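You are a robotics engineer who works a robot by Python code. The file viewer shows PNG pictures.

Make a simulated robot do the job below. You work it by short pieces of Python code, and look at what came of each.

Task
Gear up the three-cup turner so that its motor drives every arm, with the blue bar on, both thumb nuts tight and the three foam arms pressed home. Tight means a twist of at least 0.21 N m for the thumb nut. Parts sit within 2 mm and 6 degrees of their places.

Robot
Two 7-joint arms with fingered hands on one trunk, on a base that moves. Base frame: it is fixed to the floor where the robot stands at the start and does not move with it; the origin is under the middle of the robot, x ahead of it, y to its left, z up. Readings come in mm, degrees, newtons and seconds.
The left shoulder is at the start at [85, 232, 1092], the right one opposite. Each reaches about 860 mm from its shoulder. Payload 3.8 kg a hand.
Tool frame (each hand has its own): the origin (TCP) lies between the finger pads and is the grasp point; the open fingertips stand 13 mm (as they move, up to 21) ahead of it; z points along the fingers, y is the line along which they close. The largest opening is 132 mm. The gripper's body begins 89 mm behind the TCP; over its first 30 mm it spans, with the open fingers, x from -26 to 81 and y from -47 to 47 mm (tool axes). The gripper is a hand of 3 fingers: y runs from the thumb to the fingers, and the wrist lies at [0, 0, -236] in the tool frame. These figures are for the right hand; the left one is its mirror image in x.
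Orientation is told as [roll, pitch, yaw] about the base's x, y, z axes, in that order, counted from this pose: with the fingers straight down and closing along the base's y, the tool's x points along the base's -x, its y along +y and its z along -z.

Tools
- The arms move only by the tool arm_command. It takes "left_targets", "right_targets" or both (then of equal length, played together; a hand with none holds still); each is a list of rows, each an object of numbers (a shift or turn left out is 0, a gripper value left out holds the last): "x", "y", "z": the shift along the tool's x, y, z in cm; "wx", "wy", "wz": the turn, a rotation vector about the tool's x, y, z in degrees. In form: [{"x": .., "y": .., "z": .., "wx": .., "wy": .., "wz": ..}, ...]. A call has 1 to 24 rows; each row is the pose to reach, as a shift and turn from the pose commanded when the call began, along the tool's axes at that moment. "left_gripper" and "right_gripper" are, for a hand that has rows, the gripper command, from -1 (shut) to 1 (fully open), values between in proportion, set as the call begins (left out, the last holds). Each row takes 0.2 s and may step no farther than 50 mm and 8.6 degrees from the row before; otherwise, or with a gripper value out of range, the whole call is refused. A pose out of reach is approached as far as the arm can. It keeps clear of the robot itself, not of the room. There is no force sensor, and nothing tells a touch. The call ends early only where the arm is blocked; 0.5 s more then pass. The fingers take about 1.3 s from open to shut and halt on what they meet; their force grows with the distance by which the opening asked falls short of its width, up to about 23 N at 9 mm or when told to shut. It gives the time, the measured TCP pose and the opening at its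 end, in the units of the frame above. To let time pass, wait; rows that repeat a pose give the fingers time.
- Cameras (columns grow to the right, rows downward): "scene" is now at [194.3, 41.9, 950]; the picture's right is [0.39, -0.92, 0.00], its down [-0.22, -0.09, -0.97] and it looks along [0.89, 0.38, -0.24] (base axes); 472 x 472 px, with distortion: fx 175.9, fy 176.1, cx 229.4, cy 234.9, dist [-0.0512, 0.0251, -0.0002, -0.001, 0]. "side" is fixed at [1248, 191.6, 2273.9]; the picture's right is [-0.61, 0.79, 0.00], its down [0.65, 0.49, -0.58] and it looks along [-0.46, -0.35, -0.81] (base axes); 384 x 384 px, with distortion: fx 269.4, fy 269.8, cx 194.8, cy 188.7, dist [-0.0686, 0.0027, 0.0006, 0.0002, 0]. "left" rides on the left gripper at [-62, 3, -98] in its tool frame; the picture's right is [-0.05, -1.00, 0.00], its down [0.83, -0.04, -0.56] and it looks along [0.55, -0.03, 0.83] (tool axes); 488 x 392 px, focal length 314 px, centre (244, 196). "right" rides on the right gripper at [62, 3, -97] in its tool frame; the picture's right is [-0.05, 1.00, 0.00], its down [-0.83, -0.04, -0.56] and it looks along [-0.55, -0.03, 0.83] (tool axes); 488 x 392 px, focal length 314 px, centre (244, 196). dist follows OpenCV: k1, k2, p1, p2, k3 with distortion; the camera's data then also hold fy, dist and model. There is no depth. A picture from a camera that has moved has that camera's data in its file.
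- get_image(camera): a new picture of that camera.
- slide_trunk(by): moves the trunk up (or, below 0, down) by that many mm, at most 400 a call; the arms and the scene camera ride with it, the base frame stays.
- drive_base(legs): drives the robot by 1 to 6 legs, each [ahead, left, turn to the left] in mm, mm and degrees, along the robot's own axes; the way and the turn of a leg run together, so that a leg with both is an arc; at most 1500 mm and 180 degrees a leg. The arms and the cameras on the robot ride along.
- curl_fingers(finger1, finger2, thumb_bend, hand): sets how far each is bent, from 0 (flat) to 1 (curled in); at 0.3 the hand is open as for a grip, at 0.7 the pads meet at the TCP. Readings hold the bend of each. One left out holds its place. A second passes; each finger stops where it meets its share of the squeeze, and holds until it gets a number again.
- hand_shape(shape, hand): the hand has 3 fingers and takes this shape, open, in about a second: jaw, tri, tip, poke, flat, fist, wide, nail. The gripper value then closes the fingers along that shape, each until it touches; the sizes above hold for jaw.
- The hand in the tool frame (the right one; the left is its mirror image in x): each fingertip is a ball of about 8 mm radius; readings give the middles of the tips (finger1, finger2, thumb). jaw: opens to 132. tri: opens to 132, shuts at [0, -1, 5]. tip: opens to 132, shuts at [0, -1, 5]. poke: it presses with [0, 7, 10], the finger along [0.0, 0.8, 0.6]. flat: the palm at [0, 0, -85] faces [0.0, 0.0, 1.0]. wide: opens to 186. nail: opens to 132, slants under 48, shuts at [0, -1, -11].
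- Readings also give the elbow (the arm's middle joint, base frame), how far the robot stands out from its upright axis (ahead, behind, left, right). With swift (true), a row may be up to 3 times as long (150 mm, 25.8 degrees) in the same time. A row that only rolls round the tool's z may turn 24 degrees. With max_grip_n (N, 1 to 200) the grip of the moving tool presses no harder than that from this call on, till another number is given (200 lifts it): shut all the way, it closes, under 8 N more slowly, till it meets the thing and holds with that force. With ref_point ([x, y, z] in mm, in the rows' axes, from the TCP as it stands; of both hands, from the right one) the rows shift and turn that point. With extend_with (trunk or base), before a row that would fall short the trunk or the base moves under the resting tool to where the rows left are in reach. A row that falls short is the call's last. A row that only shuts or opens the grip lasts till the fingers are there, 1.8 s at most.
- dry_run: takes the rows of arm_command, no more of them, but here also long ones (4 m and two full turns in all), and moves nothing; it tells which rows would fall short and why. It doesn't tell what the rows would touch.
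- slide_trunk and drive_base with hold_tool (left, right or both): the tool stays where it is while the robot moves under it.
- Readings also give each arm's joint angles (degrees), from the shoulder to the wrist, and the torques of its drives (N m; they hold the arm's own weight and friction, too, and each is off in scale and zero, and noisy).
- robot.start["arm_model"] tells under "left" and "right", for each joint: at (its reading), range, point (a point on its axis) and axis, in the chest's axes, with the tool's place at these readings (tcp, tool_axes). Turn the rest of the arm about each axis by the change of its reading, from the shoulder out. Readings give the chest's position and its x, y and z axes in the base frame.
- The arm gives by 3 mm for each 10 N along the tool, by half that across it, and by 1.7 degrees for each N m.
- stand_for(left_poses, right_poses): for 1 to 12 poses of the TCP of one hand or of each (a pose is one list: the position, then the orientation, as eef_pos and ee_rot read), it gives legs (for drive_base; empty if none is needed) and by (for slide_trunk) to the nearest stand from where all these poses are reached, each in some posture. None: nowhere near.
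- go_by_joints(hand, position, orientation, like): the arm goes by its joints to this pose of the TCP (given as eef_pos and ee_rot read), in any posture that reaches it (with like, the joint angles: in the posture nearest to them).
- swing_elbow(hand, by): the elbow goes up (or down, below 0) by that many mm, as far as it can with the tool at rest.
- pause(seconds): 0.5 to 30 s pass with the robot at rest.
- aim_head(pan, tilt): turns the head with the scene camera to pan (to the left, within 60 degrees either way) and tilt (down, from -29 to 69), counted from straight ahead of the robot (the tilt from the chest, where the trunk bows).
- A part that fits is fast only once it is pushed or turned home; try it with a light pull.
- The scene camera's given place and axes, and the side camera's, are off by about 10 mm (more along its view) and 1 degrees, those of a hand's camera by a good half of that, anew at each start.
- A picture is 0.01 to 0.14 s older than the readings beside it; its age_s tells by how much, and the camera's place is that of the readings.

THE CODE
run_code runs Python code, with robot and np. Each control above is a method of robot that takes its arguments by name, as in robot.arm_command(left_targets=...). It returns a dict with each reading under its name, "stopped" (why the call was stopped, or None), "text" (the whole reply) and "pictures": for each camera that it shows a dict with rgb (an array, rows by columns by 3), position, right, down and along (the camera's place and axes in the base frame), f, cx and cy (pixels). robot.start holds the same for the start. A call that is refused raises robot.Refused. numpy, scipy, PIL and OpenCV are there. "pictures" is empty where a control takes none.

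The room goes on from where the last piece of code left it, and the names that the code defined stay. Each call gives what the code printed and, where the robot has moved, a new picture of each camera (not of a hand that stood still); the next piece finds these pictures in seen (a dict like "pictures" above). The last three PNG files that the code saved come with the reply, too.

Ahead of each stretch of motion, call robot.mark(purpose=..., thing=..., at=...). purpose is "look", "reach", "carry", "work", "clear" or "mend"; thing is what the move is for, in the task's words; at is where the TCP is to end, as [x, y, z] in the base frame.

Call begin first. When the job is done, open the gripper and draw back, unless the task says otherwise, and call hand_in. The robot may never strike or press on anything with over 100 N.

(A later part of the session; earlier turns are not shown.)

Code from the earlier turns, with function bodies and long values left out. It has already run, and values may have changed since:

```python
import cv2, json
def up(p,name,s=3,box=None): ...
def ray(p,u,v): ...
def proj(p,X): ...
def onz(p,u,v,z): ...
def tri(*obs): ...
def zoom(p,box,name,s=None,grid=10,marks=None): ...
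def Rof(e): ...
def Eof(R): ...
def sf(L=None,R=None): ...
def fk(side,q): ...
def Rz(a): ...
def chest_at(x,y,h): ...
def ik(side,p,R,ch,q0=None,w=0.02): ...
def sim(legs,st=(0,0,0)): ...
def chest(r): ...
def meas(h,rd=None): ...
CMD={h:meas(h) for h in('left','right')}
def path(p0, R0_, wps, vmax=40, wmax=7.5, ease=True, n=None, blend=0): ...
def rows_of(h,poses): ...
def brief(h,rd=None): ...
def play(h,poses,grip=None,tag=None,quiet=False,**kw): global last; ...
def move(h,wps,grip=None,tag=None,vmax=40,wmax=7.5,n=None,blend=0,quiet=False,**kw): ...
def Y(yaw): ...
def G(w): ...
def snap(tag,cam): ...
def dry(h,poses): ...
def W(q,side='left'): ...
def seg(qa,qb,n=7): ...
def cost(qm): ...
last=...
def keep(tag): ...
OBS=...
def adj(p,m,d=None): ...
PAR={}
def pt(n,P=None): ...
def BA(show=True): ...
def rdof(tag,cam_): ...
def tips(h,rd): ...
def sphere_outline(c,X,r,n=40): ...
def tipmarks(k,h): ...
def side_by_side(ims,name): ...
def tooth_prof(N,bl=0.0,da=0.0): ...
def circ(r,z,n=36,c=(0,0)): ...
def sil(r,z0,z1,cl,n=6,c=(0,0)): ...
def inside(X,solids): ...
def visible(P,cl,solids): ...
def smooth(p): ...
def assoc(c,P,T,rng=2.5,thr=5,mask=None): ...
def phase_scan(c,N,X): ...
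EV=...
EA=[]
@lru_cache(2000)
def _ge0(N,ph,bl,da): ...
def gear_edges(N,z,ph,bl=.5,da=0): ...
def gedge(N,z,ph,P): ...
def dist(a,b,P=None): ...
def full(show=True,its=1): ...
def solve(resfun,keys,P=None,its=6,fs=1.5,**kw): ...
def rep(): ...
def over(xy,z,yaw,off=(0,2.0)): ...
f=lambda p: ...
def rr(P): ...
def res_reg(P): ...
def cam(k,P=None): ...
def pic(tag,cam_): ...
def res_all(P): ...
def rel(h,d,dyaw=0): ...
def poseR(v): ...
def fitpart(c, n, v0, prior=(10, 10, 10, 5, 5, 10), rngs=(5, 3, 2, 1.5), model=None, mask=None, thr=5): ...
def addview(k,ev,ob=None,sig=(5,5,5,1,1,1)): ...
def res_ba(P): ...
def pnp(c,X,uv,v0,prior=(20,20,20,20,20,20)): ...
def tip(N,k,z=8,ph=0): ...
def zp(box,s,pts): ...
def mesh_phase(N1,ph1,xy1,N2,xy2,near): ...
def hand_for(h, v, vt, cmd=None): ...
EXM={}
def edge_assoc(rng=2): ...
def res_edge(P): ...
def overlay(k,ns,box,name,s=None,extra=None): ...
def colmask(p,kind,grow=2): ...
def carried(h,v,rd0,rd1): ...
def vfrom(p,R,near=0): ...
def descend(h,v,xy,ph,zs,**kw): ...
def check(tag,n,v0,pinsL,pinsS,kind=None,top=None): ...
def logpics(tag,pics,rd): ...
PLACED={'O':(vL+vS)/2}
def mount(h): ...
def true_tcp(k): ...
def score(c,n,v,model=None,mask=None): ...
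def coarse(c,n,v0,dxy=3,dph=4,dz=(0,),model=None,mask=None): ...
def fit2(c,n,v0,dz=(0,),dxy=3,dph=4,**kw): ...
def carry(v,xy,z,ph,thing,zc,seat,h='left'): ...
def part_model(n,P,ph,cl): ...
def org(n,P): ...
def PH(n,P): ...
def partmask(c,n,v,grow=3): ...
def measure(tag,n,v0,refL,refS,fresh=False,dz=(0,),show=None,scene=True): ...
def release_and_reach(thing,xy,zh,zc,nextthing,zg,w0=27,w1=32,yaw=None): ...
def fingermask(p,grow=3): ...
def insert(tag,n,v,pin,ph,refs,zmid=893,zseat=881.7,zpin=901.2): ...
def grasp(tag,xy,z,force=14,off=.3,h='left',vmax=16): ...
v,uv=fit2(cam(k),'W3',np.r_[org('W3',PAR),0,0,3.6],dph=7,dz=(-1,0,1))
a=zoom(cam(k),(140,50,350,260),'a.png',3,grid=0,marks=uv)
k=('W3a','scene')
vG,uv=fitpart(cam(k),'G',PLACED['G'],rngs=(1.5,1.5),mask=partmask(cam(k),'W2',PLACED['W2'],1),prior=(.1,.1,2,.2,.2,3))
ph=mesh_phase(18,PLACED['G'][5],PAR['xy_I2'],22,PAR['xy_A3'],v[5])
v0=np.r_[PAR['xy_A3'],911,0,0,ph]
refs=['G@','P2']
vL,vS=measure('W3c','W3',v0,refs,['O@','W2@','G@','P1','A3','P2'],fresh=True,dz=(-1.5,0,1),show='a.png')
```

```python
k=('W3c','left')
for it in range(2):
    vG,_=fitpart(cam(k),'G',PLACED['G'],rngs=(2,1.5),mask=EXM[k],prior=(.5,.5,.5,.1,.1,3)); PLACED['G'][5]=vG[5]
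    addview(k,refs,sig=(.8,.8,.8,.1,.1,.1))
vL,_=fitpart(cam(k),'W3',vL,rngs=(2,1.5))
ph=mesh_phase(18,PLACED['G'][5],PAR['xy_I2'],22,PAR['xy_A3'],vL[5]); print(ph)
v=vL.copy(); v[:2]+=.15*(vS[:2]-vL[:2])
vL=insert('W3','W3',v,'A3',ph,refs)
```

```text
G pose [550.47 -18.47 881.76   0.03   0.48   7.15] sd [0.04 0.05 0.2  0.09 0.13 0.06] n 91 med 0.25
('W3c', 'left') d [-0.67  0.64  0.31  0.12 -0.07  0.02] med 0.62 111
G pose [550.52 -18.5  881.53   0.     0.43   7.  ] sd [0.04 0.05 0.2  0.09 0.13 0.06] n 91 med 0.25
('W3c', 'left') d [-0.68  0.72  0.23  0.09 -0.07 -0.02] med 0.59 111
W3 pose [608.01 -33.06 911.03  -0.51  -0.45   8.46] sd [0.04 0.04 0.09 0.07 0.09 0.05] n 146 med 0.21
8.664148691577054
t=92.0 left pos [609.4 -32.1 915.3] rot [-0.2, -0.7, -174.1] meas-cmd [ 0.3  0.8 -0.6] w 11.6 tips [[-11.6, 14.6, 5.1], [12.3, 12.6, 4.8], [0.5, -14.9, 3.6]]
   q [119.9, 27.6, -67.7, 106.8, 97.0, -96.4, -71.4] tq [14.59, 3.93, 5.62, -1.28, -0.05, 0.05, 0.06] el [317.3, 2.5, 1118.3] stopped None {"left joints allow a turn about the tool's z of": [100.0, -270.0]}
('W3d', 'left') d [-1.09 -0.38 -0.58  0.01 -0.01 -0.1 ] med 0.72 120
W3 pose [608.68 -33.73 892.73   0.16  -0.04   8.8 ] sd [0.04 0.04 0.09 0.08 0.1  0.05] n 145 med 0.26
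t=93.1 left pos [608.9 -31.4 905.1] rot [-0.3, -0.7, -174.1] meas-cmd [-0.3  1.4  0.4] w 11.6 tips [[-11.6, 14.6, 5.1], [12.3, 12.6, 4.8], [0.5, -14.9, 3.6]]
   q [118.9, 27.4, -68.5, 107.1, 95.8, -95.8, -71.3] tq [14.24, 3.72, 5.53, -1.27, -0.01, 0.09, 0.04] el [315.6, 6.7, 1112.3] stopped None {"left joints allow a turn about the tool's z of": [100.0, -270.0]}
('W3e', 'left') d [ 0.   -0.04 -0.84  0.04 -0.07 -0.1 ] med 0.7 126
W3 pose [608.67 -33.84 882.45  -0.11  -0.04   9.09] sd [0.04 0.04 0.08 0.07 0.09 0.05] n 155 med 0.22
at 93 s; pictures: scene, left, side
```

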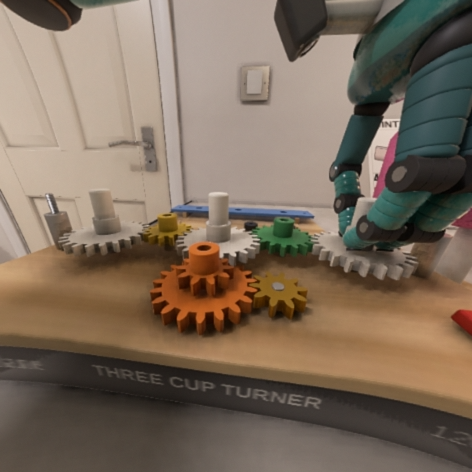

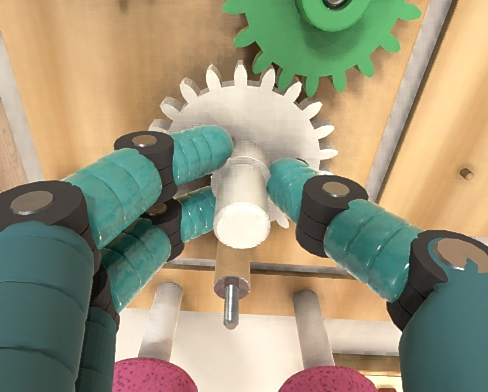

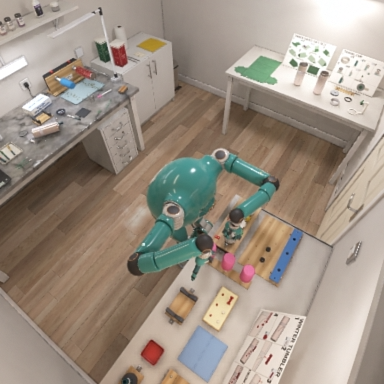

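```python
PLACED['W3']=np.r_[PAR['xy_A3'],881.7,0,0,vL[5]]
# bar model: origin at the middle big hole, underside; holes along x
PAR['s_bar']=np.array([26.,168.,178.,8.6,3.,6.])   # half width, near end, far end, big r, small r, thickness
HOLES=[(-156.15,0),(-103.97,1),(0,1),(114.02,1),(166.04,0)]
def bar_model(cl,P=None):
    hw,a,b,rb,rs,t=(P or PAR)['s_bar']; E=[]
    xs=np.linspace(-a+3,b-3,70); ys=np.linspace(-hw+3,hw-3,10)
    for s in(1,-1):
        E.append((np.c_[xs,np.full(70,s*hw),np.full(70,t)],np.tile([1.,0,0],(70,1))))
        if s*cl[1]>26+40: E.append((np.c_[xs,np.full(70,s*hw),np.zeros(70)],np.tile([1.,0,0],(70,1))))
    for x in(-a,b): E.append((np.c_[np.full(10,x),ys,np.full(10,t)],np.tile([0,1.,0],(10,1))))
    for x,big in HOLES: E.append(circ(rb if big else rs,t,28 if big else 14,(x,0)))
    return np.concatenate([e[0] for e in E]),np.concatenate([e[1] for e in E]),[]
u=PAR['xy_s2']-PAR['xy_s1']; PAR['v_bar']=np.r_[PAR['xy_h2'],839.6,0,0,np.degrees(np.arctan2(u[1],u[0]))]
BV=[('L1','left'),('start','left'),('drv','right'),('start','scene'),('W1b','left'),('Gb','left')]
def fitbar(views,keys,rngs=(4,3,2,1.5),show=True):
    for rng in rngs:
        A=[]
        for k in views:
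            c=cam(k); v=PAR['v_bar']; R=poseR(v); cl=R.T@(c['position']-v[:3]); Pp,T,_=bar_model(cl)
            q,nn,ok,g=assoc(c,Pp@R.T+v[:3],T@R.T,rng,8,fingermask(c) if k[1]!='scene' else None); ok&=((Pp@R.T+v[:3]-c['position'])@c['along'])>20; A.append((c,cl,q[ok],nn[ok],ok))
        f=lambda P:np.concatenate([((proj(c,bar_model(cl,P)[0][ok]@poseR(P['v_bar']).T+P['v_bar'][:3])-q)*nn).sum(1)/.5 for c,cl,q,nn,ok in A]+[P['v_bar'][3:5]/.1])
        o,s=solve(f,keys,its=3,fs=1)
    print({k:(PAR[k].round(2),s[k].round(2)) for k in keys},np.median(abs(o.fun)))
fitbar(BV,['v_bar','s_bar'],rngs=(6,4,3,2,1.5))
def baruv(c,v):
    R=poseR(v); X=bar_model(R.T@(c['position']-v[:3]))[0]@R.T+v[:3]; return proj(c,X[(X-c['position'])@c['along']>20])
zoom(cam(('L1','left')),(85,275,370,335),'a.png',5,grid=0,marks=baruv(cam(('L1','left')),PAR['v_bar']))
vb=PAR['v_bar']; xc=(PAR['s_bar'][2]-PAR['s_bar'][1])/2; gb=vb[:3]+poseR(vb)@[xc,0,3]; print(gb)
p0,Rc=CMD['left']; tgb=(gb+[0,0,5],Y(vb[5]-180))
print(ik('left',*tgb,chest(last)))
print(dry('left',path(p0,Rc,[(np.r_[p0[:2],960],Rc),(np.r_[gb[:2],930],tgb[1]),tgb],vmax=45)))
```

```text
{'v_bar': (array([473.59, 266.16, 845.82,  -0.16,   0.  ,   3.69]), array([0.06, 0.04, 0.07, 0.09, 0.02, 0.02])), 's_bar': (array([ 27.18, 172.24, 181.71,   8.34,   3.19,   0.04]), array([0.04, 0.11, 0.18, 0.04, 0.1 , 0.06]))} 0.41196133895416737
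[478.31889028 266.47330979 848.81622948]
(array([ 114.,   23.,  -66.,   36.,   82.,  -93., -142.]), 0.0, array([ 334.,    4., 1077.]))
every row is in reach
left fingertips at the last pose, as now bent (base frame): [[467.0, 252.0, 849.0], [491.0, 254.0, 849.0], [477.0, 281.0, 850.0]]
at 93 s; pictures: scene, side, a.png
```

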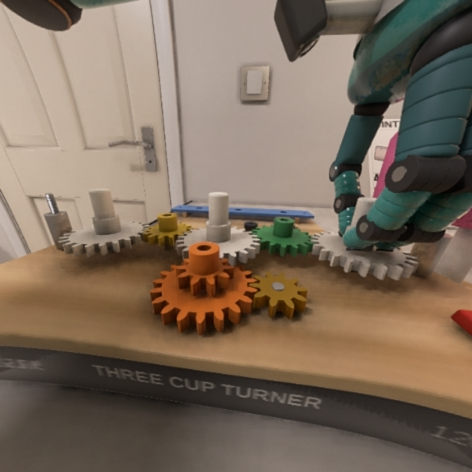

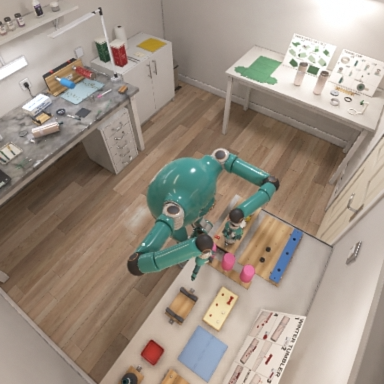

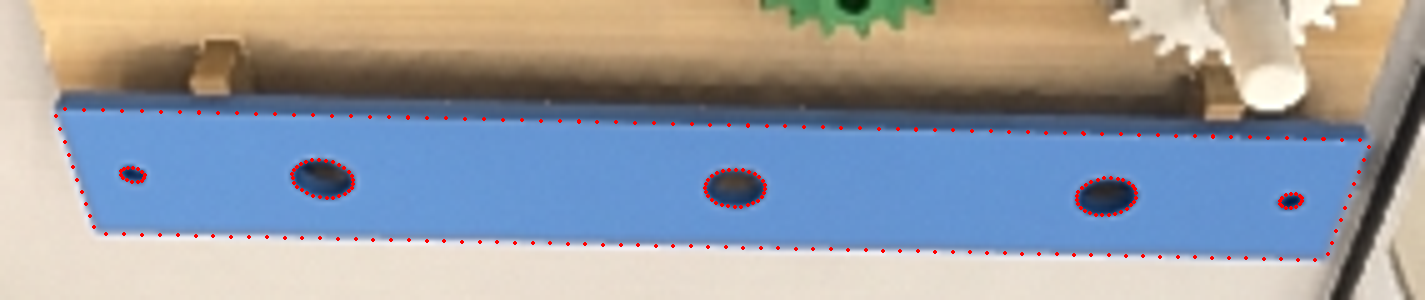

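```python
PAR['s_bar'][5]=6; PAR['v_bar'][2]=839.85
fitbar(BV,['v_bar','s_bar'],rngs=(1.5,1.2))
vb=PAR['v_bar']; xc=(PAR['s_bar'][2]-PAR['s_bar'][1])/2; gb=vb[:3]+poseR(vb)@[xc,0,PAR['s_bar'][5]/2]; print(gb)
r=release_and_reach('white gear for the far arm',gb[:2],890,962,'blue bar',848,w1=72,yaw=vb[5]-180)
snap('Ba','left'); snap('Ba','scene')
k=('Ba','scene'); addview(k,['O@','W2@','W1@','G@','P1','P2'],sig=(1,1,1,.2,.2,.2))
vW,uv=fitpart(cam(k),'W3',PLACED['W3'],rngs=(1.5,1.5),prior=(.1,.1,2,.2,.2,3))
```

```text
{'v_bar': (array([473.54, 266.03, 840.11,  -0.12,  -0.01,   3.69]), array([0.06, 0.04, 0.07, 0.08, 0.02, 0.02])), 's_bar': (array([ 27.11, 172.15, 181.76,   8.35,   3.2 ,   5.81]), array([0.04, 0.11, 0.18, 0.04, 0.1 , 0.07]))} 0.4161707115425564
[478.33928576 266.34434465 843.01502933]
[[609.0, -33.0, 922.0], [607.0, -28.0, 952.0], [597.0, -5.0, 962.0], [583.0, 27.0, 962.0], [569.0, 59.0, 962.0], [555.0, 91.0, 962.0], [541.0, 124.0, 962.0], [527.0, 156.0, 962.0], [513.0, 188.0, 962.0], [499.0, 220.0, 962.0], [485.0, 251.0, 961.0], [479.0, 266.0, 942.0], [478.0, 267.0, 908.0], [478.0, 267.0, 890.0]]
t=97.6 left pos [477.7 267.4 890. ] rot [0.1, -0.1, -176.3] meas-cmd [-0.6  0.8  0. ] w 72.4 tips [[-11.6, 42.5, 5.1], [12.5, 43.8, 4.7], [0.4, -44.9, 4.5]]
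   q [118.6, 23.0, -69.0, 34.1, 86.5, -95.4, -143.0] tq [19.05, 5.58, 2.98, 0.05, -0.16, 0.17, 0.11] el [340.5, 0.5, 1101.7] stopped None {"left joints allow a turn about the tool's z of": [30.0, -310.0]}
('Ba', 'scene') d [-0.13 -0.03 -0.16  0.09  0.06  0.02] med 0.32 1163
W3 pose [608.66 -33.78 881.59   0.06   0.02   8.6 ] sd [0.06 0.09 0.04 0.08 0.07 0.11] n 257 med 0.24
at 98 s; pictures: scene, left, side
```

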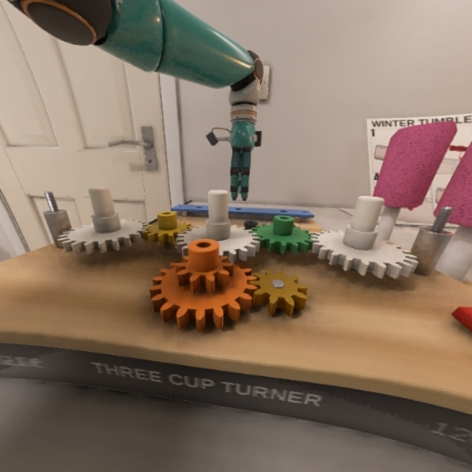

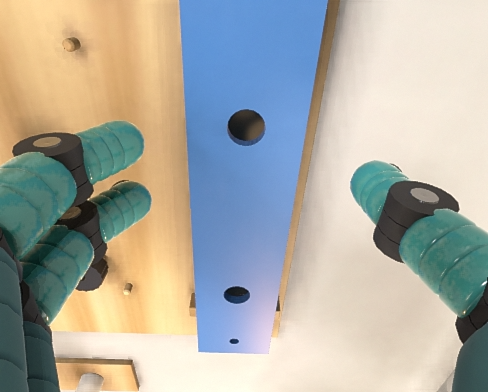

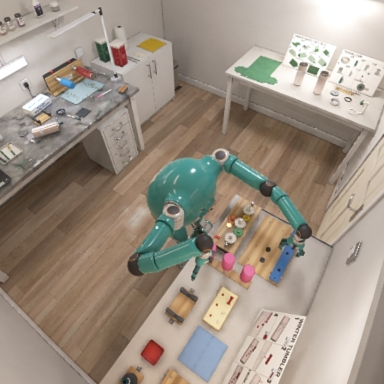

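```python
PLACED['W3'][5]=8.6
k=('Ba','left'); PAR['d_Ba_left']=np.zeros(6); OBS[k]={}
vB,uv=fitpart(cam(k),'bar',PAR['v_bar'],model=bar_model,rngs=(5,3,2,1.5),prior=(3,3,3,.2,.2,1))
g2=vB[:3]+poseR(vB)@[xc,0,2.9]; print(g2,true_tcp(k)[0],Eof(true_tcp(k)[1]))
r=grasp('Ba',g2[:2],(g2[2]+843)/2+4.7,force=200,off=-.5)
snap('Bb','left'); k=('Bb','left'); PAR['d_Bb_left']=np.zeros(6); OBS[k]={}
v,uv=fitpart(cam(k),'bar',vB,model=bar_model,rngs=(8,5,3,2,1.5),prior=(3,3,3,2,2,2))
zoom(cam(k),(130,0,360,392),'a.png',3,grid=0,marks=uv)
```

```text
bar pose [473.97 265.61 840.77  -0.17  -0.08   3.59] sd [0.1  0.03 0.13 0.17 0.04 0.02] n 151 med 0.18
[478.76669941 265.91854765 843.67625903] [477.12291974 267.1162605  891.26512867] [   0.18603975   -0.08259968 -176.34390923]
shift [  1.7  -1.7 -43.2]
t=101.2 left pos [480.  264.1 845.9] rot [0.1, -0.1, -176.3] meas-cmd [ 0.  -0.8 -0.9] w 48.0 tips [[-12.3, 31.5, 4.7], [12.0, 32.8, 5.4], [0.0, -33.2, 2.9]]
   q [115.6, 23.6, -73.0, 37.4, 88.5, -90.8, -141.0] tq [20.24, 5.48, 3.34, -0.76, -0.14, 0.06, 0.0] el [332.9, 6.2, 1078.8] stopped None {"left joints allow a turn about the tool's z of": [30.0, -310.0]}
bar pose [475.61 265.91 838.54  -0.55   0.02   3.65] sd [0.08 0.02 0.08 0.36 0.04 0.02] n 112 med 0.24
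at 101 s; pictures: scene, left, side, a.png
```

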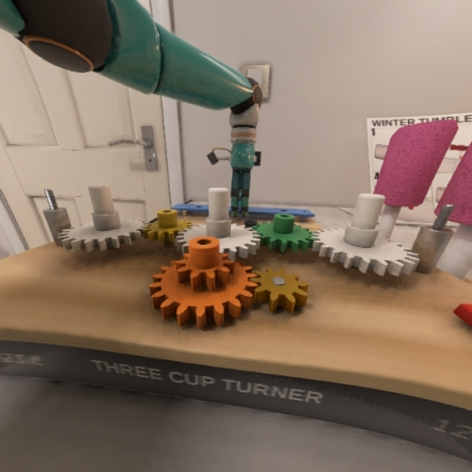

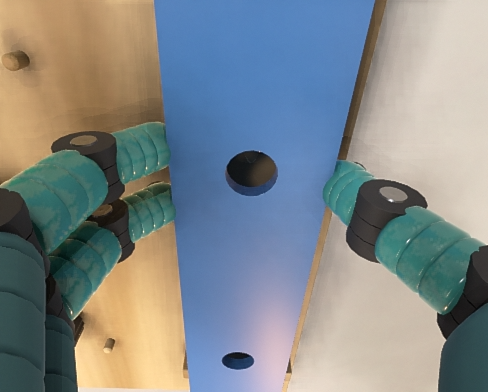

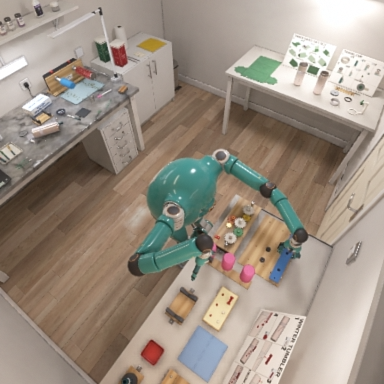

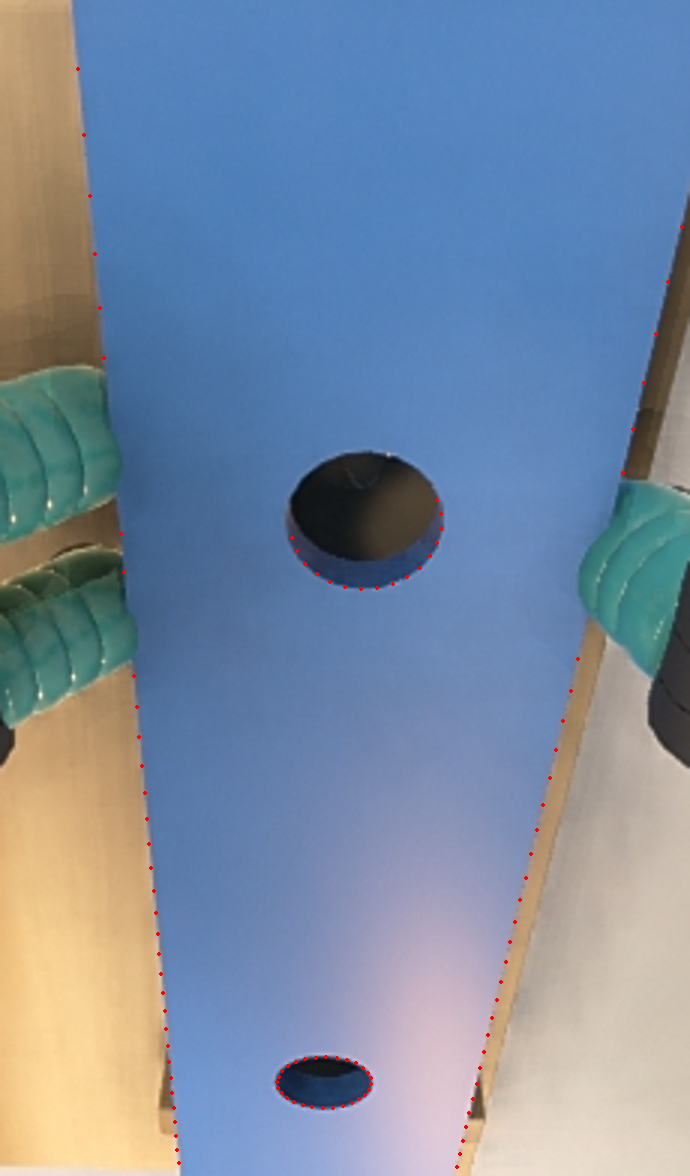

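```python
u=PAR['xy_P2']-PAR['xy_P1']; yawT=np.degrees(np.arctan2(u[1],u[0])); vprev=v
vv=v.copy(); vv[3]=0
r=carry(vv,PAR['xy_A2'],937,yawT,'blue bar',952,904.7)
snap('Bc','left'); snap('Bc','scene')
v0=carried('left',vprev,rdof('Bb','left'),last); print(v0.round(2))
```

```text
[499.3 -41.8 945.2] [   0.     0.  -176.4]
t=104.6 left pos [498.8 -40.8 946.4] rot [-0.1, 0.0, -176.1] meas-cmd [-0.5  1.   1.2] w 47.9 tips [[-12.3, 31.5, 4.7], [12.0, 32.8, 5.4], [0.0, -33.2, 2.9]]
   q [118.4, 48.2, -62.6, 123.4, 105.1, -97.4, -76.1] tq [13.66, 3.42, 5.41, -2.41, 0.05, 0.12, 0.03] el [203.3, -16.3, 1137.3] stopped None {"left joints allow a turn about the tool's z of": [100.0, -270.0]}
[494.42 -38.98 939.04  -0.34  -0.06   3.85]
at 105 s; pictures: scene, left, side
```

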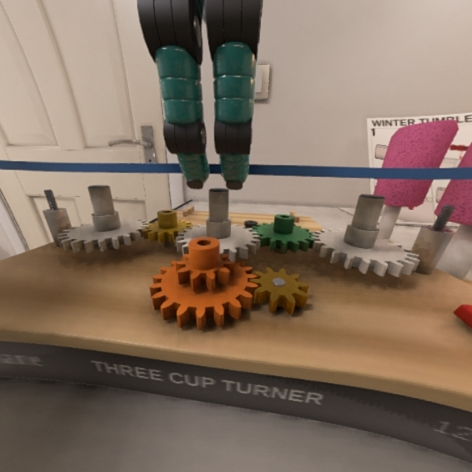

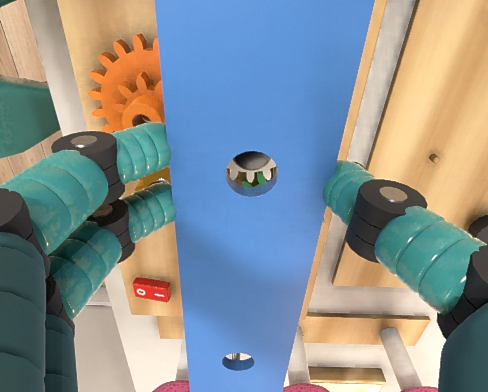

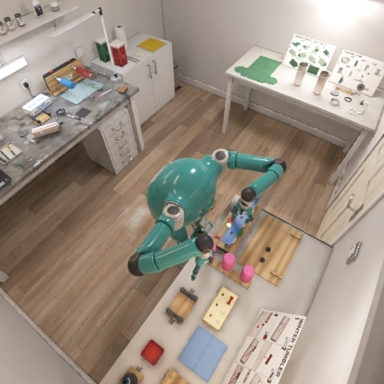

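```python
# board top rectangle in the turner's frame (origin A2)
PAR['s_brd']=np.array([-95.,54.,-190.,192.]); 
def board_edges(P):
    y0,y1,x0,x1=P['s_brd']; xs=np.linspace(x0+5,x1-5,76); ys=np.linspace(y0+5,y1-5,28); R=Rz(yawT)
    Pp=np.r_[np.c_[xs,np.full(76,y0)],np.c_[xs,np.full(76,y1)],np.c_[np.full(28,x1),ys]]; T=np.r_[np.tile([1.,0,0],(152,1)),np.tile([0,1.,0],(28,1))]
    return np.c_[Pp,np.zeros(len(Pp))]@R.T,T@R.T,[]
_pm3=part_model; _org3=org
def part_model(n,P,ph,cl): return board_edges(P) if n=='brd' else _pm3(n,P,ph,cl)
def org(n,P): return np.r_[P['xy_A2'],P['z_board']] if n=='brd' else _org3(n,P)
loc=lambda X:(Rz(-yawT)@(X-org('brd',PAR))).round(1)
c=cam(('W2c','left')); print([loc(onz(c,u_,v_,869.6)) for u_,v_ in[(41,5),(398,5),(345,140),(297,337),(137,332)]])
c=cam(('W1c','left')); print([loc(onz(c,u_,v_,869.6)) for u_,v_ in[(46,5),(397,5),(275,382)]])
ims=[zoom(pic(t,'left'),b,'a.png',9) for t,b in[('Bc',(125,268,180,312)),('O4',(148,278,203,322)),('O6',(135,311,190,355))]]
side_by_side(ims,'a.png')
side_by_side([zoom(pic('Bc','left'),(215,140,290,210),'b.png',9),zoom(pic('Bc','left'),(205,335,275,385),'b.png',9)],'b.png')
```

```text
[array([-40.6, -89.3,  -0. ]), array([-56.9,  59.1,  -0. ]), array([ 4.6, 54.3, -0. ]), array([180.6,  64.7,  -0. ]), array([187.6, -67.3,  -0. ])]
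[array([-143.6,  -89. ,   -0. ]), array([-163.4,   57.3,   -0. ]), array([145.3,  63.8,  -0. ])]
at 105 s; pictures: a.png, b.png
```

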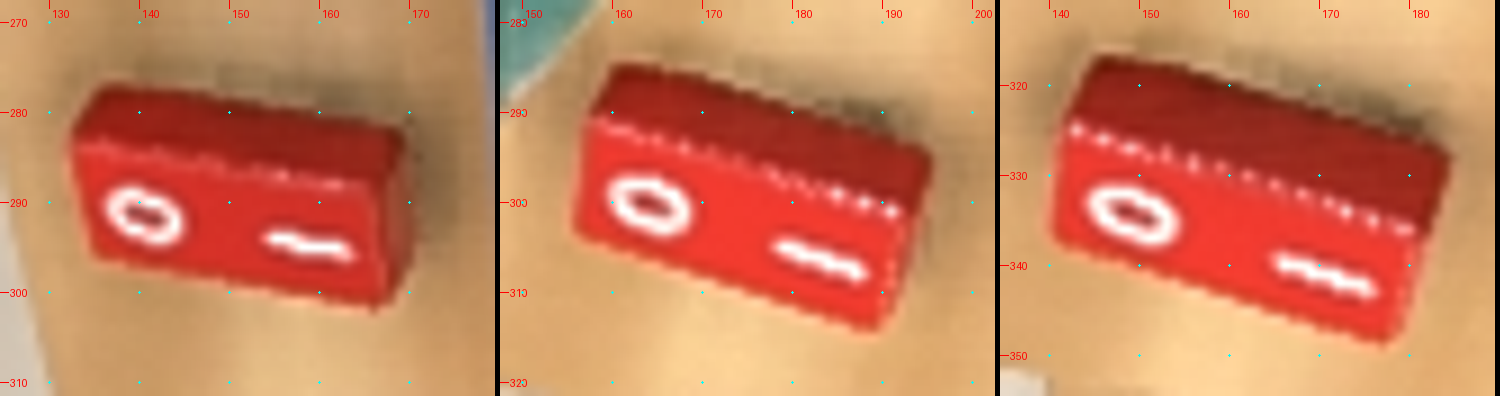

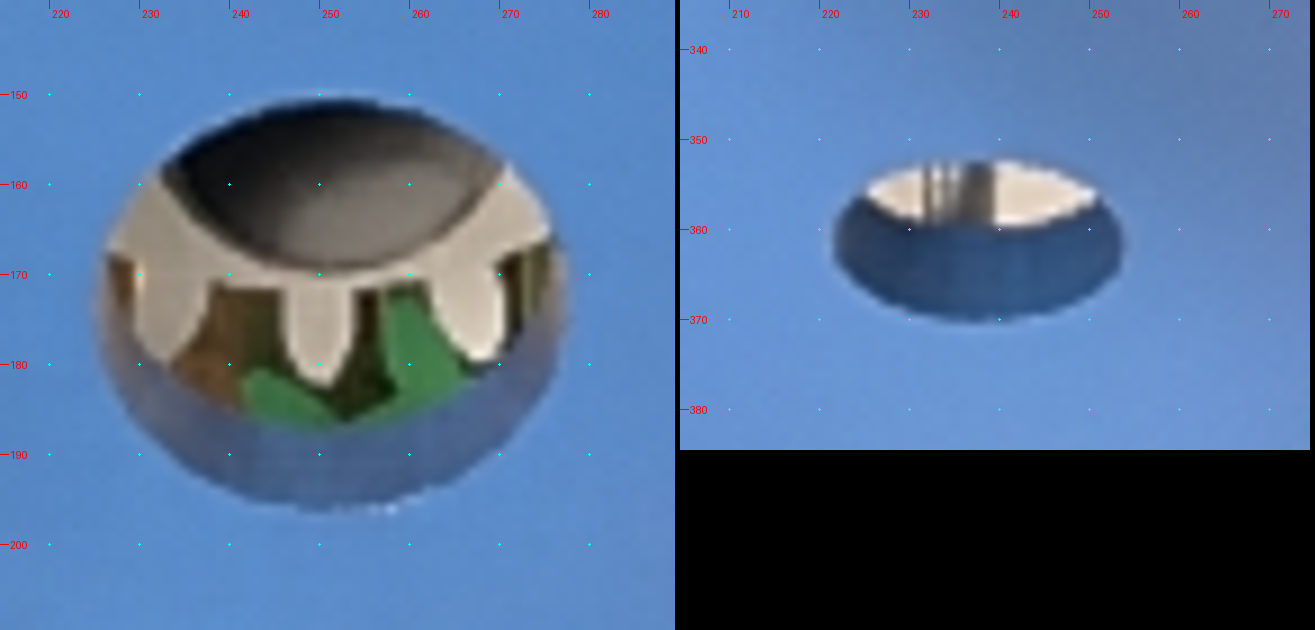

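```python
swO=tri((cam(('O4','left')),164.2,300.3),(cam(('O6','left')),149.3,334.4),(cam(('start','right')),246,248.3))
swI=tri((cam(('O4','left')),183,306.4),(cam(('O6','left')),170.5,341.1),(cam(('start','right')),257.4,249))
print(swO,swI)
PAR['s_brd']=np.array([-89.,58.,-190.,188.])
save=dict(EV); EV.clear()
for t in('W2c','W2d','W1c','O4','O5','Yc','Gc','L1'): EV[(t,'left')]=['brd']
for rng in(5,3,2):
    edge_assoc(rng); o,s_=solve(lambda P:np.r_[res_edge(P),(P['s_brd'][2]+190)],['s_brd'],its=3)
print(PAR['s_brd'],np.median(abs(o.fun))); EV.clear(); EV.update(save)
def regview(k,ev,pts=(),sig=(.8,.8,.8,.1,.1,.1),rngs=(4,3,2,1.5)):
    key='d_%s_%s'%k; PAR[key]=np.zeros(6); save=dict(EV); EV.clear(); EV[k]=ev
    def f(P):
        R=[res_edge(P),P[key]/np.array(sig)]
        if len(pts): R.append(((proj(cam(k,P),[p[0] for p in pts])-np.array([p[1] for p in pts]))/.25).ravel())
        return np.concatenate(R)
    for rng in rngs:
        edge_assoc(rng); o,s_=solve(f,[key],its=3)
    print(k,'d',PAR[key].round(2),s_[key].round(2),'med',np.median(abs(o.fun)).round(2),{e[1]:int(e[5].sum()) for e in EA},o.fun[-2*len(pts):].round(1) if len(pts) else '')
    EV.clear(); EV.update(save); OBS[k]={}
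def barmask(c,v,grow=2):
    hw,a,b,rb,rs,t=PAR['s_bar']; R=poseR(v); H,Wd=c['rgb'].shape[:2]; uu,vv=np.meshgrid(np.arange(Wd),np.arange(H))
    d=((uu-c['cx'])/c['f'])[...,None]*c['right']+((vv-c['cy'])/c['f'])[...,None]*c['down']+c['along']; d=d@R; o=R.T@(c['position']-v[:3]); m=np.zeros((H,Wd),bool)
    for z in(0,t/2,t):
        s=(z-o[2])/d[...,2]; x=o[0]+s*d[...,0]; y=o[1]+s*d[...,1]; ins=(s>0)&(abs(y)<hw)&(x>-a)&(x<b)
        for hx,big in HOLES: ins&=np.hypot(x-hx,y)>(rb if big else rs)
        m|=ins
    return cv2.dilate(m.astype(np.uint8),np.ones((2*grow+1,2*grow+1),np.uint8))>0
def tealmask(p,grow=3):
    hsv=cv2.cvtColor(p['rgb'],cv2.COLOR_RGB2HSV).astype(int); m=((hsv[...,0]>76)&(hsv[...,0]<98)&(hsv[...,1]>40)).astype(np.uint8)
    return cv2.dilate(cv2.morphologyEx(m,cv2.MORPH_OPEN,np.ones((5,5),np.uint8)),np.ones((2*grow+1,2*grow+1),np.uint8))>0
k=('Bc','left'); c=cam(k)
v,uv=fitpart(c,'bar',v0,model=bar_model,rngs=(8,5,3,2,1.5),prior=(3,3,3,2,2,2),mask=tealmask(c))
EXM[k]=barmask(c,v)
regview(k,['O@','W2@','P2','brd'],[(swO[0],(140.5,291.4)),(swI[0],(159,294.8))])
v,uv=fitpart(cam(k),'bar',v,model=bar_model,rngs=(4,3,2,1.5),prior=(3,3,3,2,2,2),mask=tealmask(c))
print('target',PAR['xy_A2'],yawT)
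M=[uv]
for n in['O@','W2@','P2','brd']:
    o_=org(n,PAR); cl=cam(k)['position']-o_; Pp,T,So=part_model(n,PAR,PH(n,PAR),cl); q=proj(cam(k),Pp[visible(Pp,cl,So)]+o_); q=q[(q[:,0]>0)&(q[:,0]<487)&(q[:,1]>0)&(q[:,1]<391)]; M.append(q[~EXM[k][q[:,1].astype(int),q[:,0].astype(int)]])
zoom(cam(k),(50,0,400,392),'a.png',3,grid=0,marks=np.concatenate(M))
```

```text
(array([ 645.2, -105.8,  876.5]), [0.1, 0.1, 0.2]) (array([645.5, -91.2, 878.2]), [0.2, 0.1, 0.1])
[ -89.5084173    59.26792608 -190.00000001  183.80861558] 0.4376222302031235
bar pose [491.92 -41.19 943.8    5.08   1.33   3.37] sd [0.07 0.03 0.08 0.32 0.04 0.02] n 92 med 0.35
('Bc', 'left') d [-0.27  0.91 -0.34  0.   -0.09 -0.11] [0.11 0.18 0.16 0.06 0.04 0.03] med 0.41 {'O@': 142, 'W2@': 31, 'P2': 1, 'brd': 35} [1.7 1.6 2.8 2. ]
bar pose [491.86 -40.47 943.5    6.13   1.27   3.26] sd [0.07 0.03 0.08 0.31 0.05 0.02] n 96 med 0.38
target [494.89059598 -40.78925405] 3.5905672583122095
at 105 s; pictures: a.png
```

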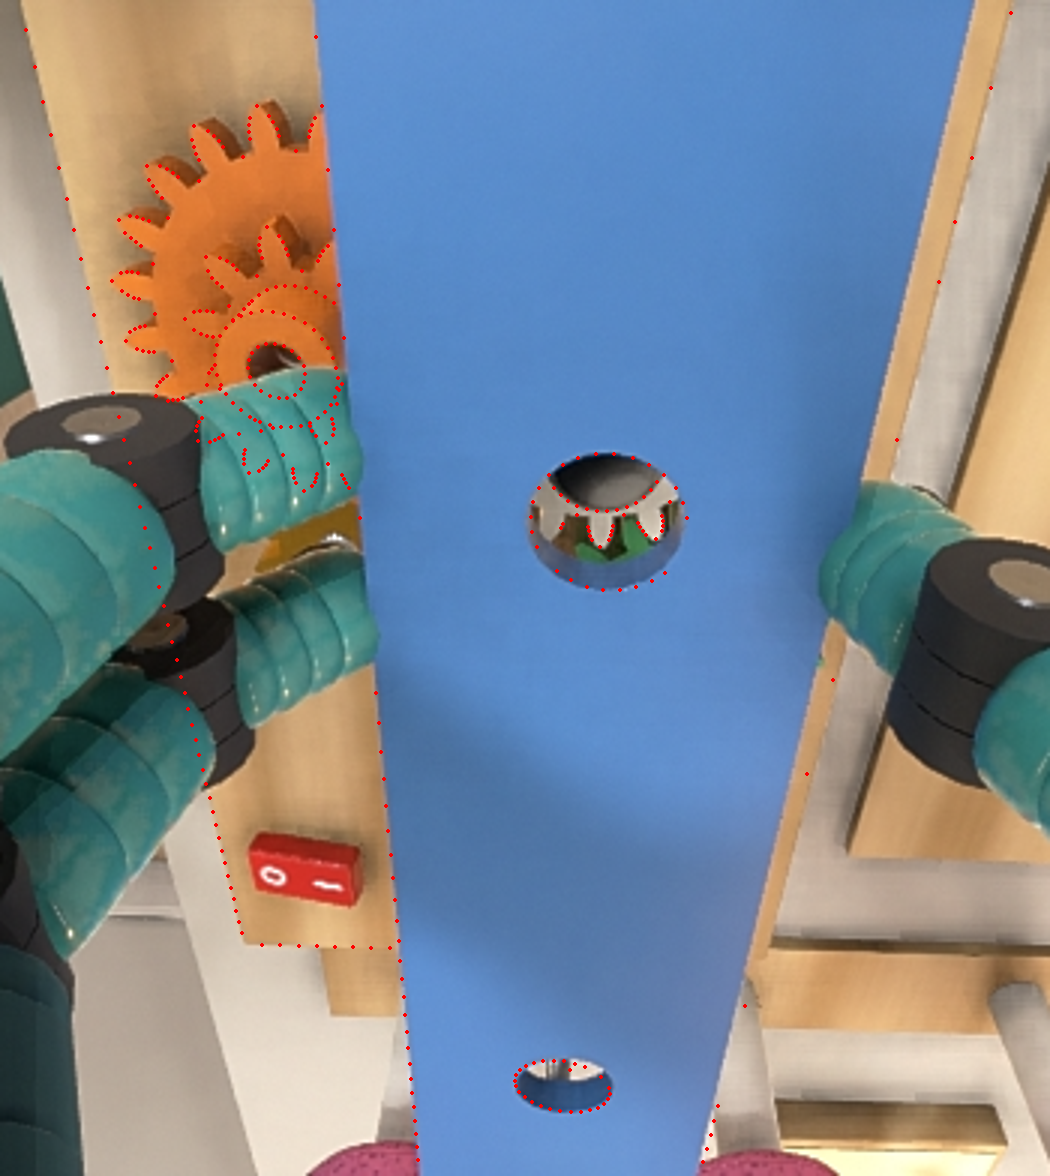

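```python
def cam_R(c): return np.stack([c['right'],c['down'],c['along']],1)
def ride(v,ca,cb):
    D=cam_R(cb)@cam_R(ca).T; return vfrom(cb['position']+D@(v[:3]-ca['position']),D@poseR(v))
k=('Bc','left'); v0=ride(vprev,cam(('Bb','left')),cam(k)); print(v0.round(2))
v,uv=fitpart(cam(k),'bar',v0,model=bar_model,rngs=(2,1.5,1.5),prior=(3,3,3,2,2,2),mask=tealmask(cam(k)))
EXM[k]=barmask(cam(k),v,1); c0=cam(k)
regview(k,['O@','W2@','P2','brd'],[(swO[0],(140.5,291.4)),(swI[0],(159,294.8))],rngs=(2.5,2,1.5))
v=ride(v,c0,cam(k)); print(v.round(2))
ks=('Bc','scene'); EXM[ks]=colmask(pic(*ks),'B')|fingermask(pic(*ks)); addview(ks,['O@','W2@','W1@','G@','W3@','P1','P2'],sig=(1,1,1,.2,.2,.2))
hw=PAR['s_bar'][0]; xs=np.linspace(-170,180,60); X=np.r_[np.c_[xs,np.full(60,-hw),np.zeros(60)],np.c_[xs,np.full(60,-hw),np.full(60,5.9)]]@poseR(v).T+v[:3]
zoom(cam(ks),(0,140,472,260),'b.png',3,grid=0,marks=proj(cam(ks),X))
o_=org('P2',PAR); q=proj(cam(k),sil(2.5,40,52,cam(k)['position']-o_,20)[0]+o_); o_=org('W2@',PAR); q2=proj(cam(k),circ(7.72,45.3,60)[0]+o_)
side_by_side([zoom(cam(k),(215,140,290,210),'a.png',9,marks=np.r_[uv,q2]),zoom(cam(k),(205,335,275,385),'a.png',9,marks=np.r_[uv,q])],'a.png')
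```

```text
[494.27 -41.08 939.66  -0.51  -0.04   3.57]
bar pose [494.19 -41.01 939.65  -0.61  -0.38   3.61] sd [0.07 0.02 0.08 0.32 0.04 0.02] n 120 med 0.37
('Bc', 'left') d [-0.28  1.01 -0.54 -0.06 -0.11 -0.1 ] [0.1  0.16 0.1  0.05 0.04 0.03] med 0.38 {'O@': 142, 'W2@': 32, 'P2': 2, 'brd': 73} [1.7 1.8 2.8 2.2]
[494.22 -40.99 939.46  -0.67  -0.4    3.62]
('Bc', 'scene') d [-0.3  -0.04 -0.17  0.1  -0.02 -0.01] med 0.33 1313
at 105 s; pictures: b.png, a.png
```

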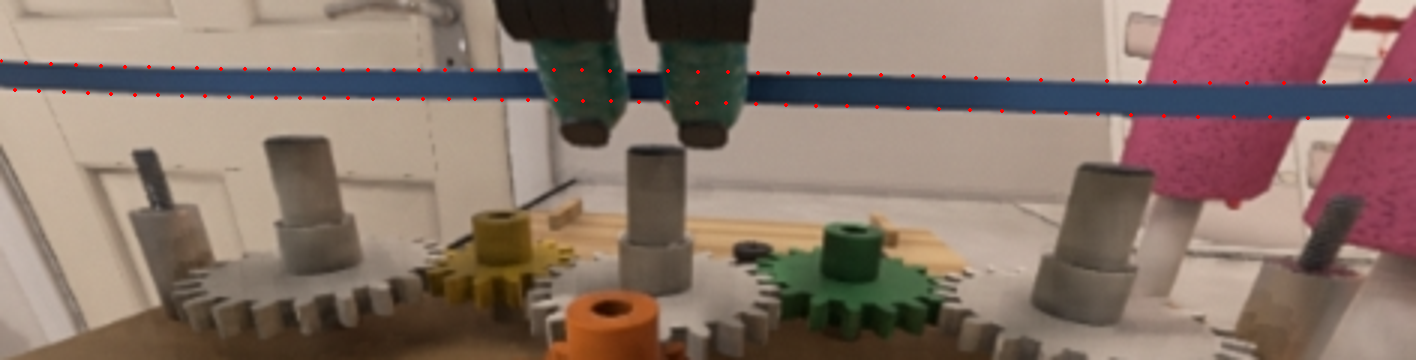

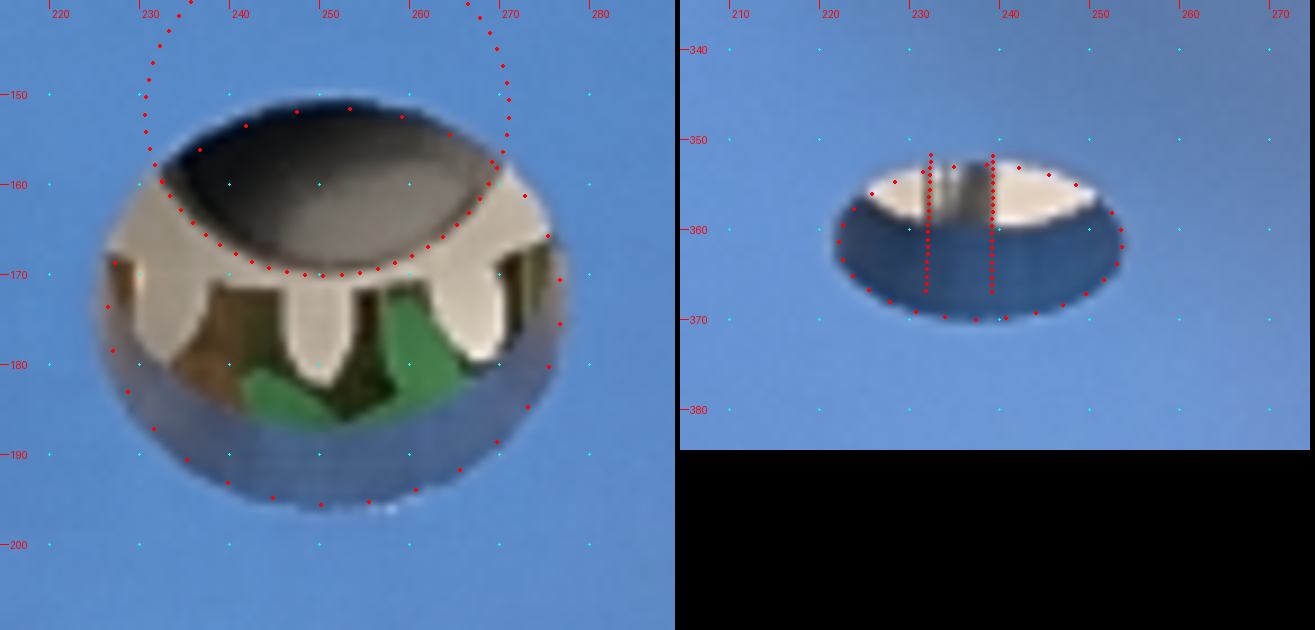

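```python
vv=v.copy(); vv[3]*=.5; vv[2]-=.3
r=descend('left',vv,PAR['xy_A2'],yawT,[935,931.5,929,927.3,925.5,923.5])
def barcheck(tag,v,kprev,swpts=None):
    snap(tag,'left'); snap(tag,'scene'); k=(tag,'left'); PAR['d_%s_left'%tag]=np.zeros(6)
    v0=ride(v,cam(kprev),cam(k))
    v,uv=fitpart(cam(k),'bar',v0,model=bar_model,rngs=(3,2,1.5,1.5),prior=(3,3,3,1,2,2),mask=tealmask(cam(k)))
    EXM[k]=barmask(cam(k),v,1); c0=cam(k)
    regview(k,['O@','W2@','P2','brd'],rngs=(4,3,2,1.5))
    v=ride(v,c0,cam(k)); print('bar',v.round(2))
    ks=(tag,'scene'); EXM[ks]=colmask(pic(*ks),'B')|fingermask(pic(*ks)); addview(ks,['O@','W1@','G@','W3@','P1','P2'],sig=(1,1,1,.2,.2,.2))
    X=np.r_[np.c_[xs,np.full(60,-hw),np.zeros(60)],np.c_[xs,np.full(60,-hw),np.full(60,5.9)]]@poseR(v).T+v[:3]
    zoom(cam(ks),(0,160,472,280),'b.png',3,grid=0,marks=proj(cam(ks),X))
    return v
v=barcheck('Bd',v,('Bc','left'))
```

```text
t=106.2 left pos [499.9 -40.  929. ] rot [-0.4, -0.1, -176.1] meas-cmd [-0.1  1.6 -0.5] w 47.9 tips [[-12.3, 31.5, 4.7], [12.0, 32.8, 5.4], [0.0, -33.2, 2.9]]
   q [116.8, 47.7, -63.9, 124.4, 102.4, -96.5, -75.7] tq [13.37, 4.26, 5.48, -1.84, -0.13, 0.08, 0.01] el [204.7, -18.6, 1126.6] stopped None {"left joints allow a turn about the tool's z of": [90.0, -270.0]}
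bar pose [496.16 -40.26 923.31  -0.42  -0.22   3.62] sd [0.08 0.02 0.08 0.32 0.04 0.02] n 114 med 0.23
('Bd', 'left') d [-0.85  0.51 -0.1  -0.25  0.04 -0.01] [0.1  0.17 0.1  0.06 0.04 0.03] med 0.44 {'O@': 148, 'W2@': 1, 'P2': 0, 'brd': 72} 
bar [495.24 -40.17 923.13  -0.66  -0.17   3.61]
('Bd', 'scene') d [-0.26  0.02 -0.03  0.05 -0.02 -0.  ] med 0.38 955
at 106 s; pictures: scene, left, side, b.png
```

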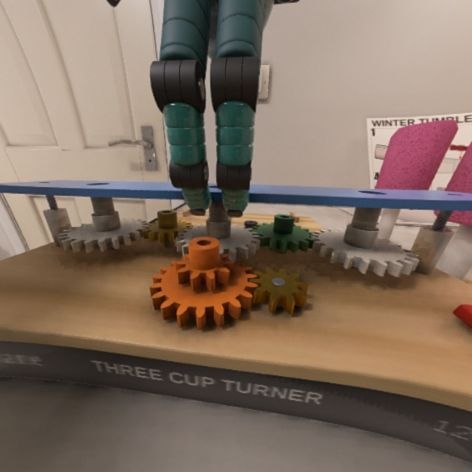

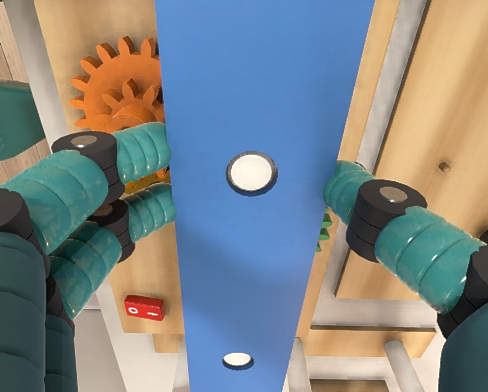

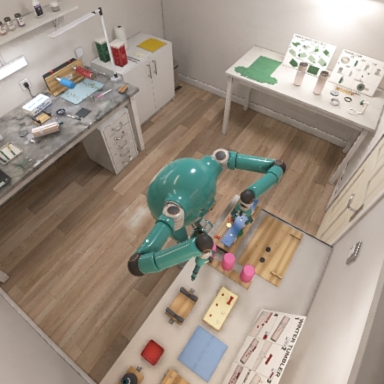

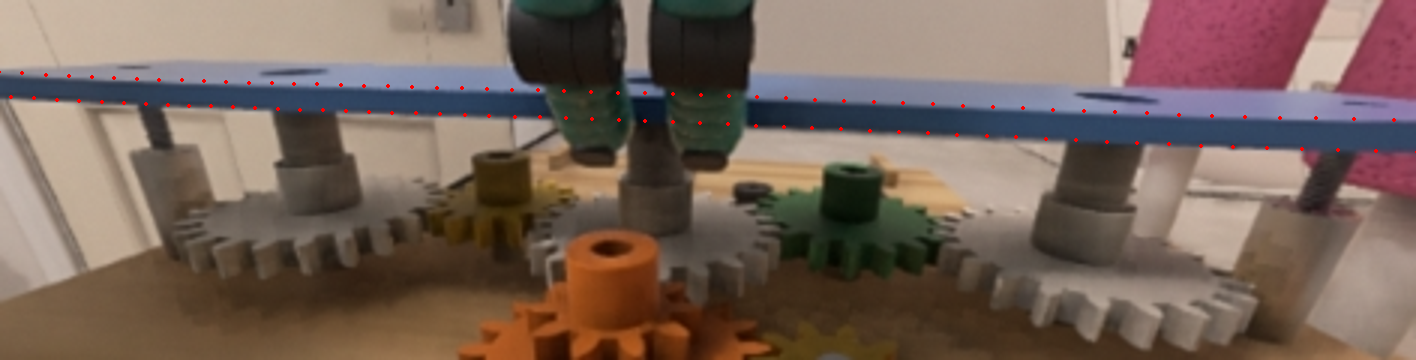

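```python
p,R=CMD['left']
r=play('left',[(p+[-.15,-.25,-d],R) for d in(2,4.5,8,11.5,14.5,16.5)])
v=barcheck('Be',v,('Bd','left'))
zoom(pic('Be','scene'),(160,190,270,270),'a.png',9,grid=0)
```

```text
t=107.8 left pos [498.9 -40.8 911.9] rot [-0.4, -0.1, -176.1] meas-cmd [-0.9  1.  -1.1] w 47.9 tips [[-12.3, 31.5, 4.7], [12.0, 32.8, 5.4], [0.0, -33.2, 2.9]]
   q [115.0, 47.5, -65.2, 125.1, 99.9, -95.5, -75.5] tq [14.01, 3.53, 5.68, -1.02, -0.2, 0.14, 0.06] el [205.1, -15.5, 1117.3] stopped None {"left joints allow a turn about the tool's z of": [90.0, -250.0]}
bar pose [495.38 -41.07 906.64   1.2    0.08   3.59] sd [0.07 0.02 0.08 0.31 0.04 0.02] n 107 med 0.24
('Be', 'left') d [-0.03  1.49 -0.59 -0.23  0.03 -0.03] [0.07 0.15 0.08 0.06 0.03 0.03] med 0.45 {'O@': 116, 'W2@': 7, 'P2': 0, 'brd': 77} 
bar [495.31 -39.99 905.99   0.97   0.1    3.56]
('Be', 'scene') d [ 0.01 -0.25 -0.33  0.25  0.15  0.04] med 0.37 537
at 108 s; pictures: scene, left, side, b.png, a.png
```

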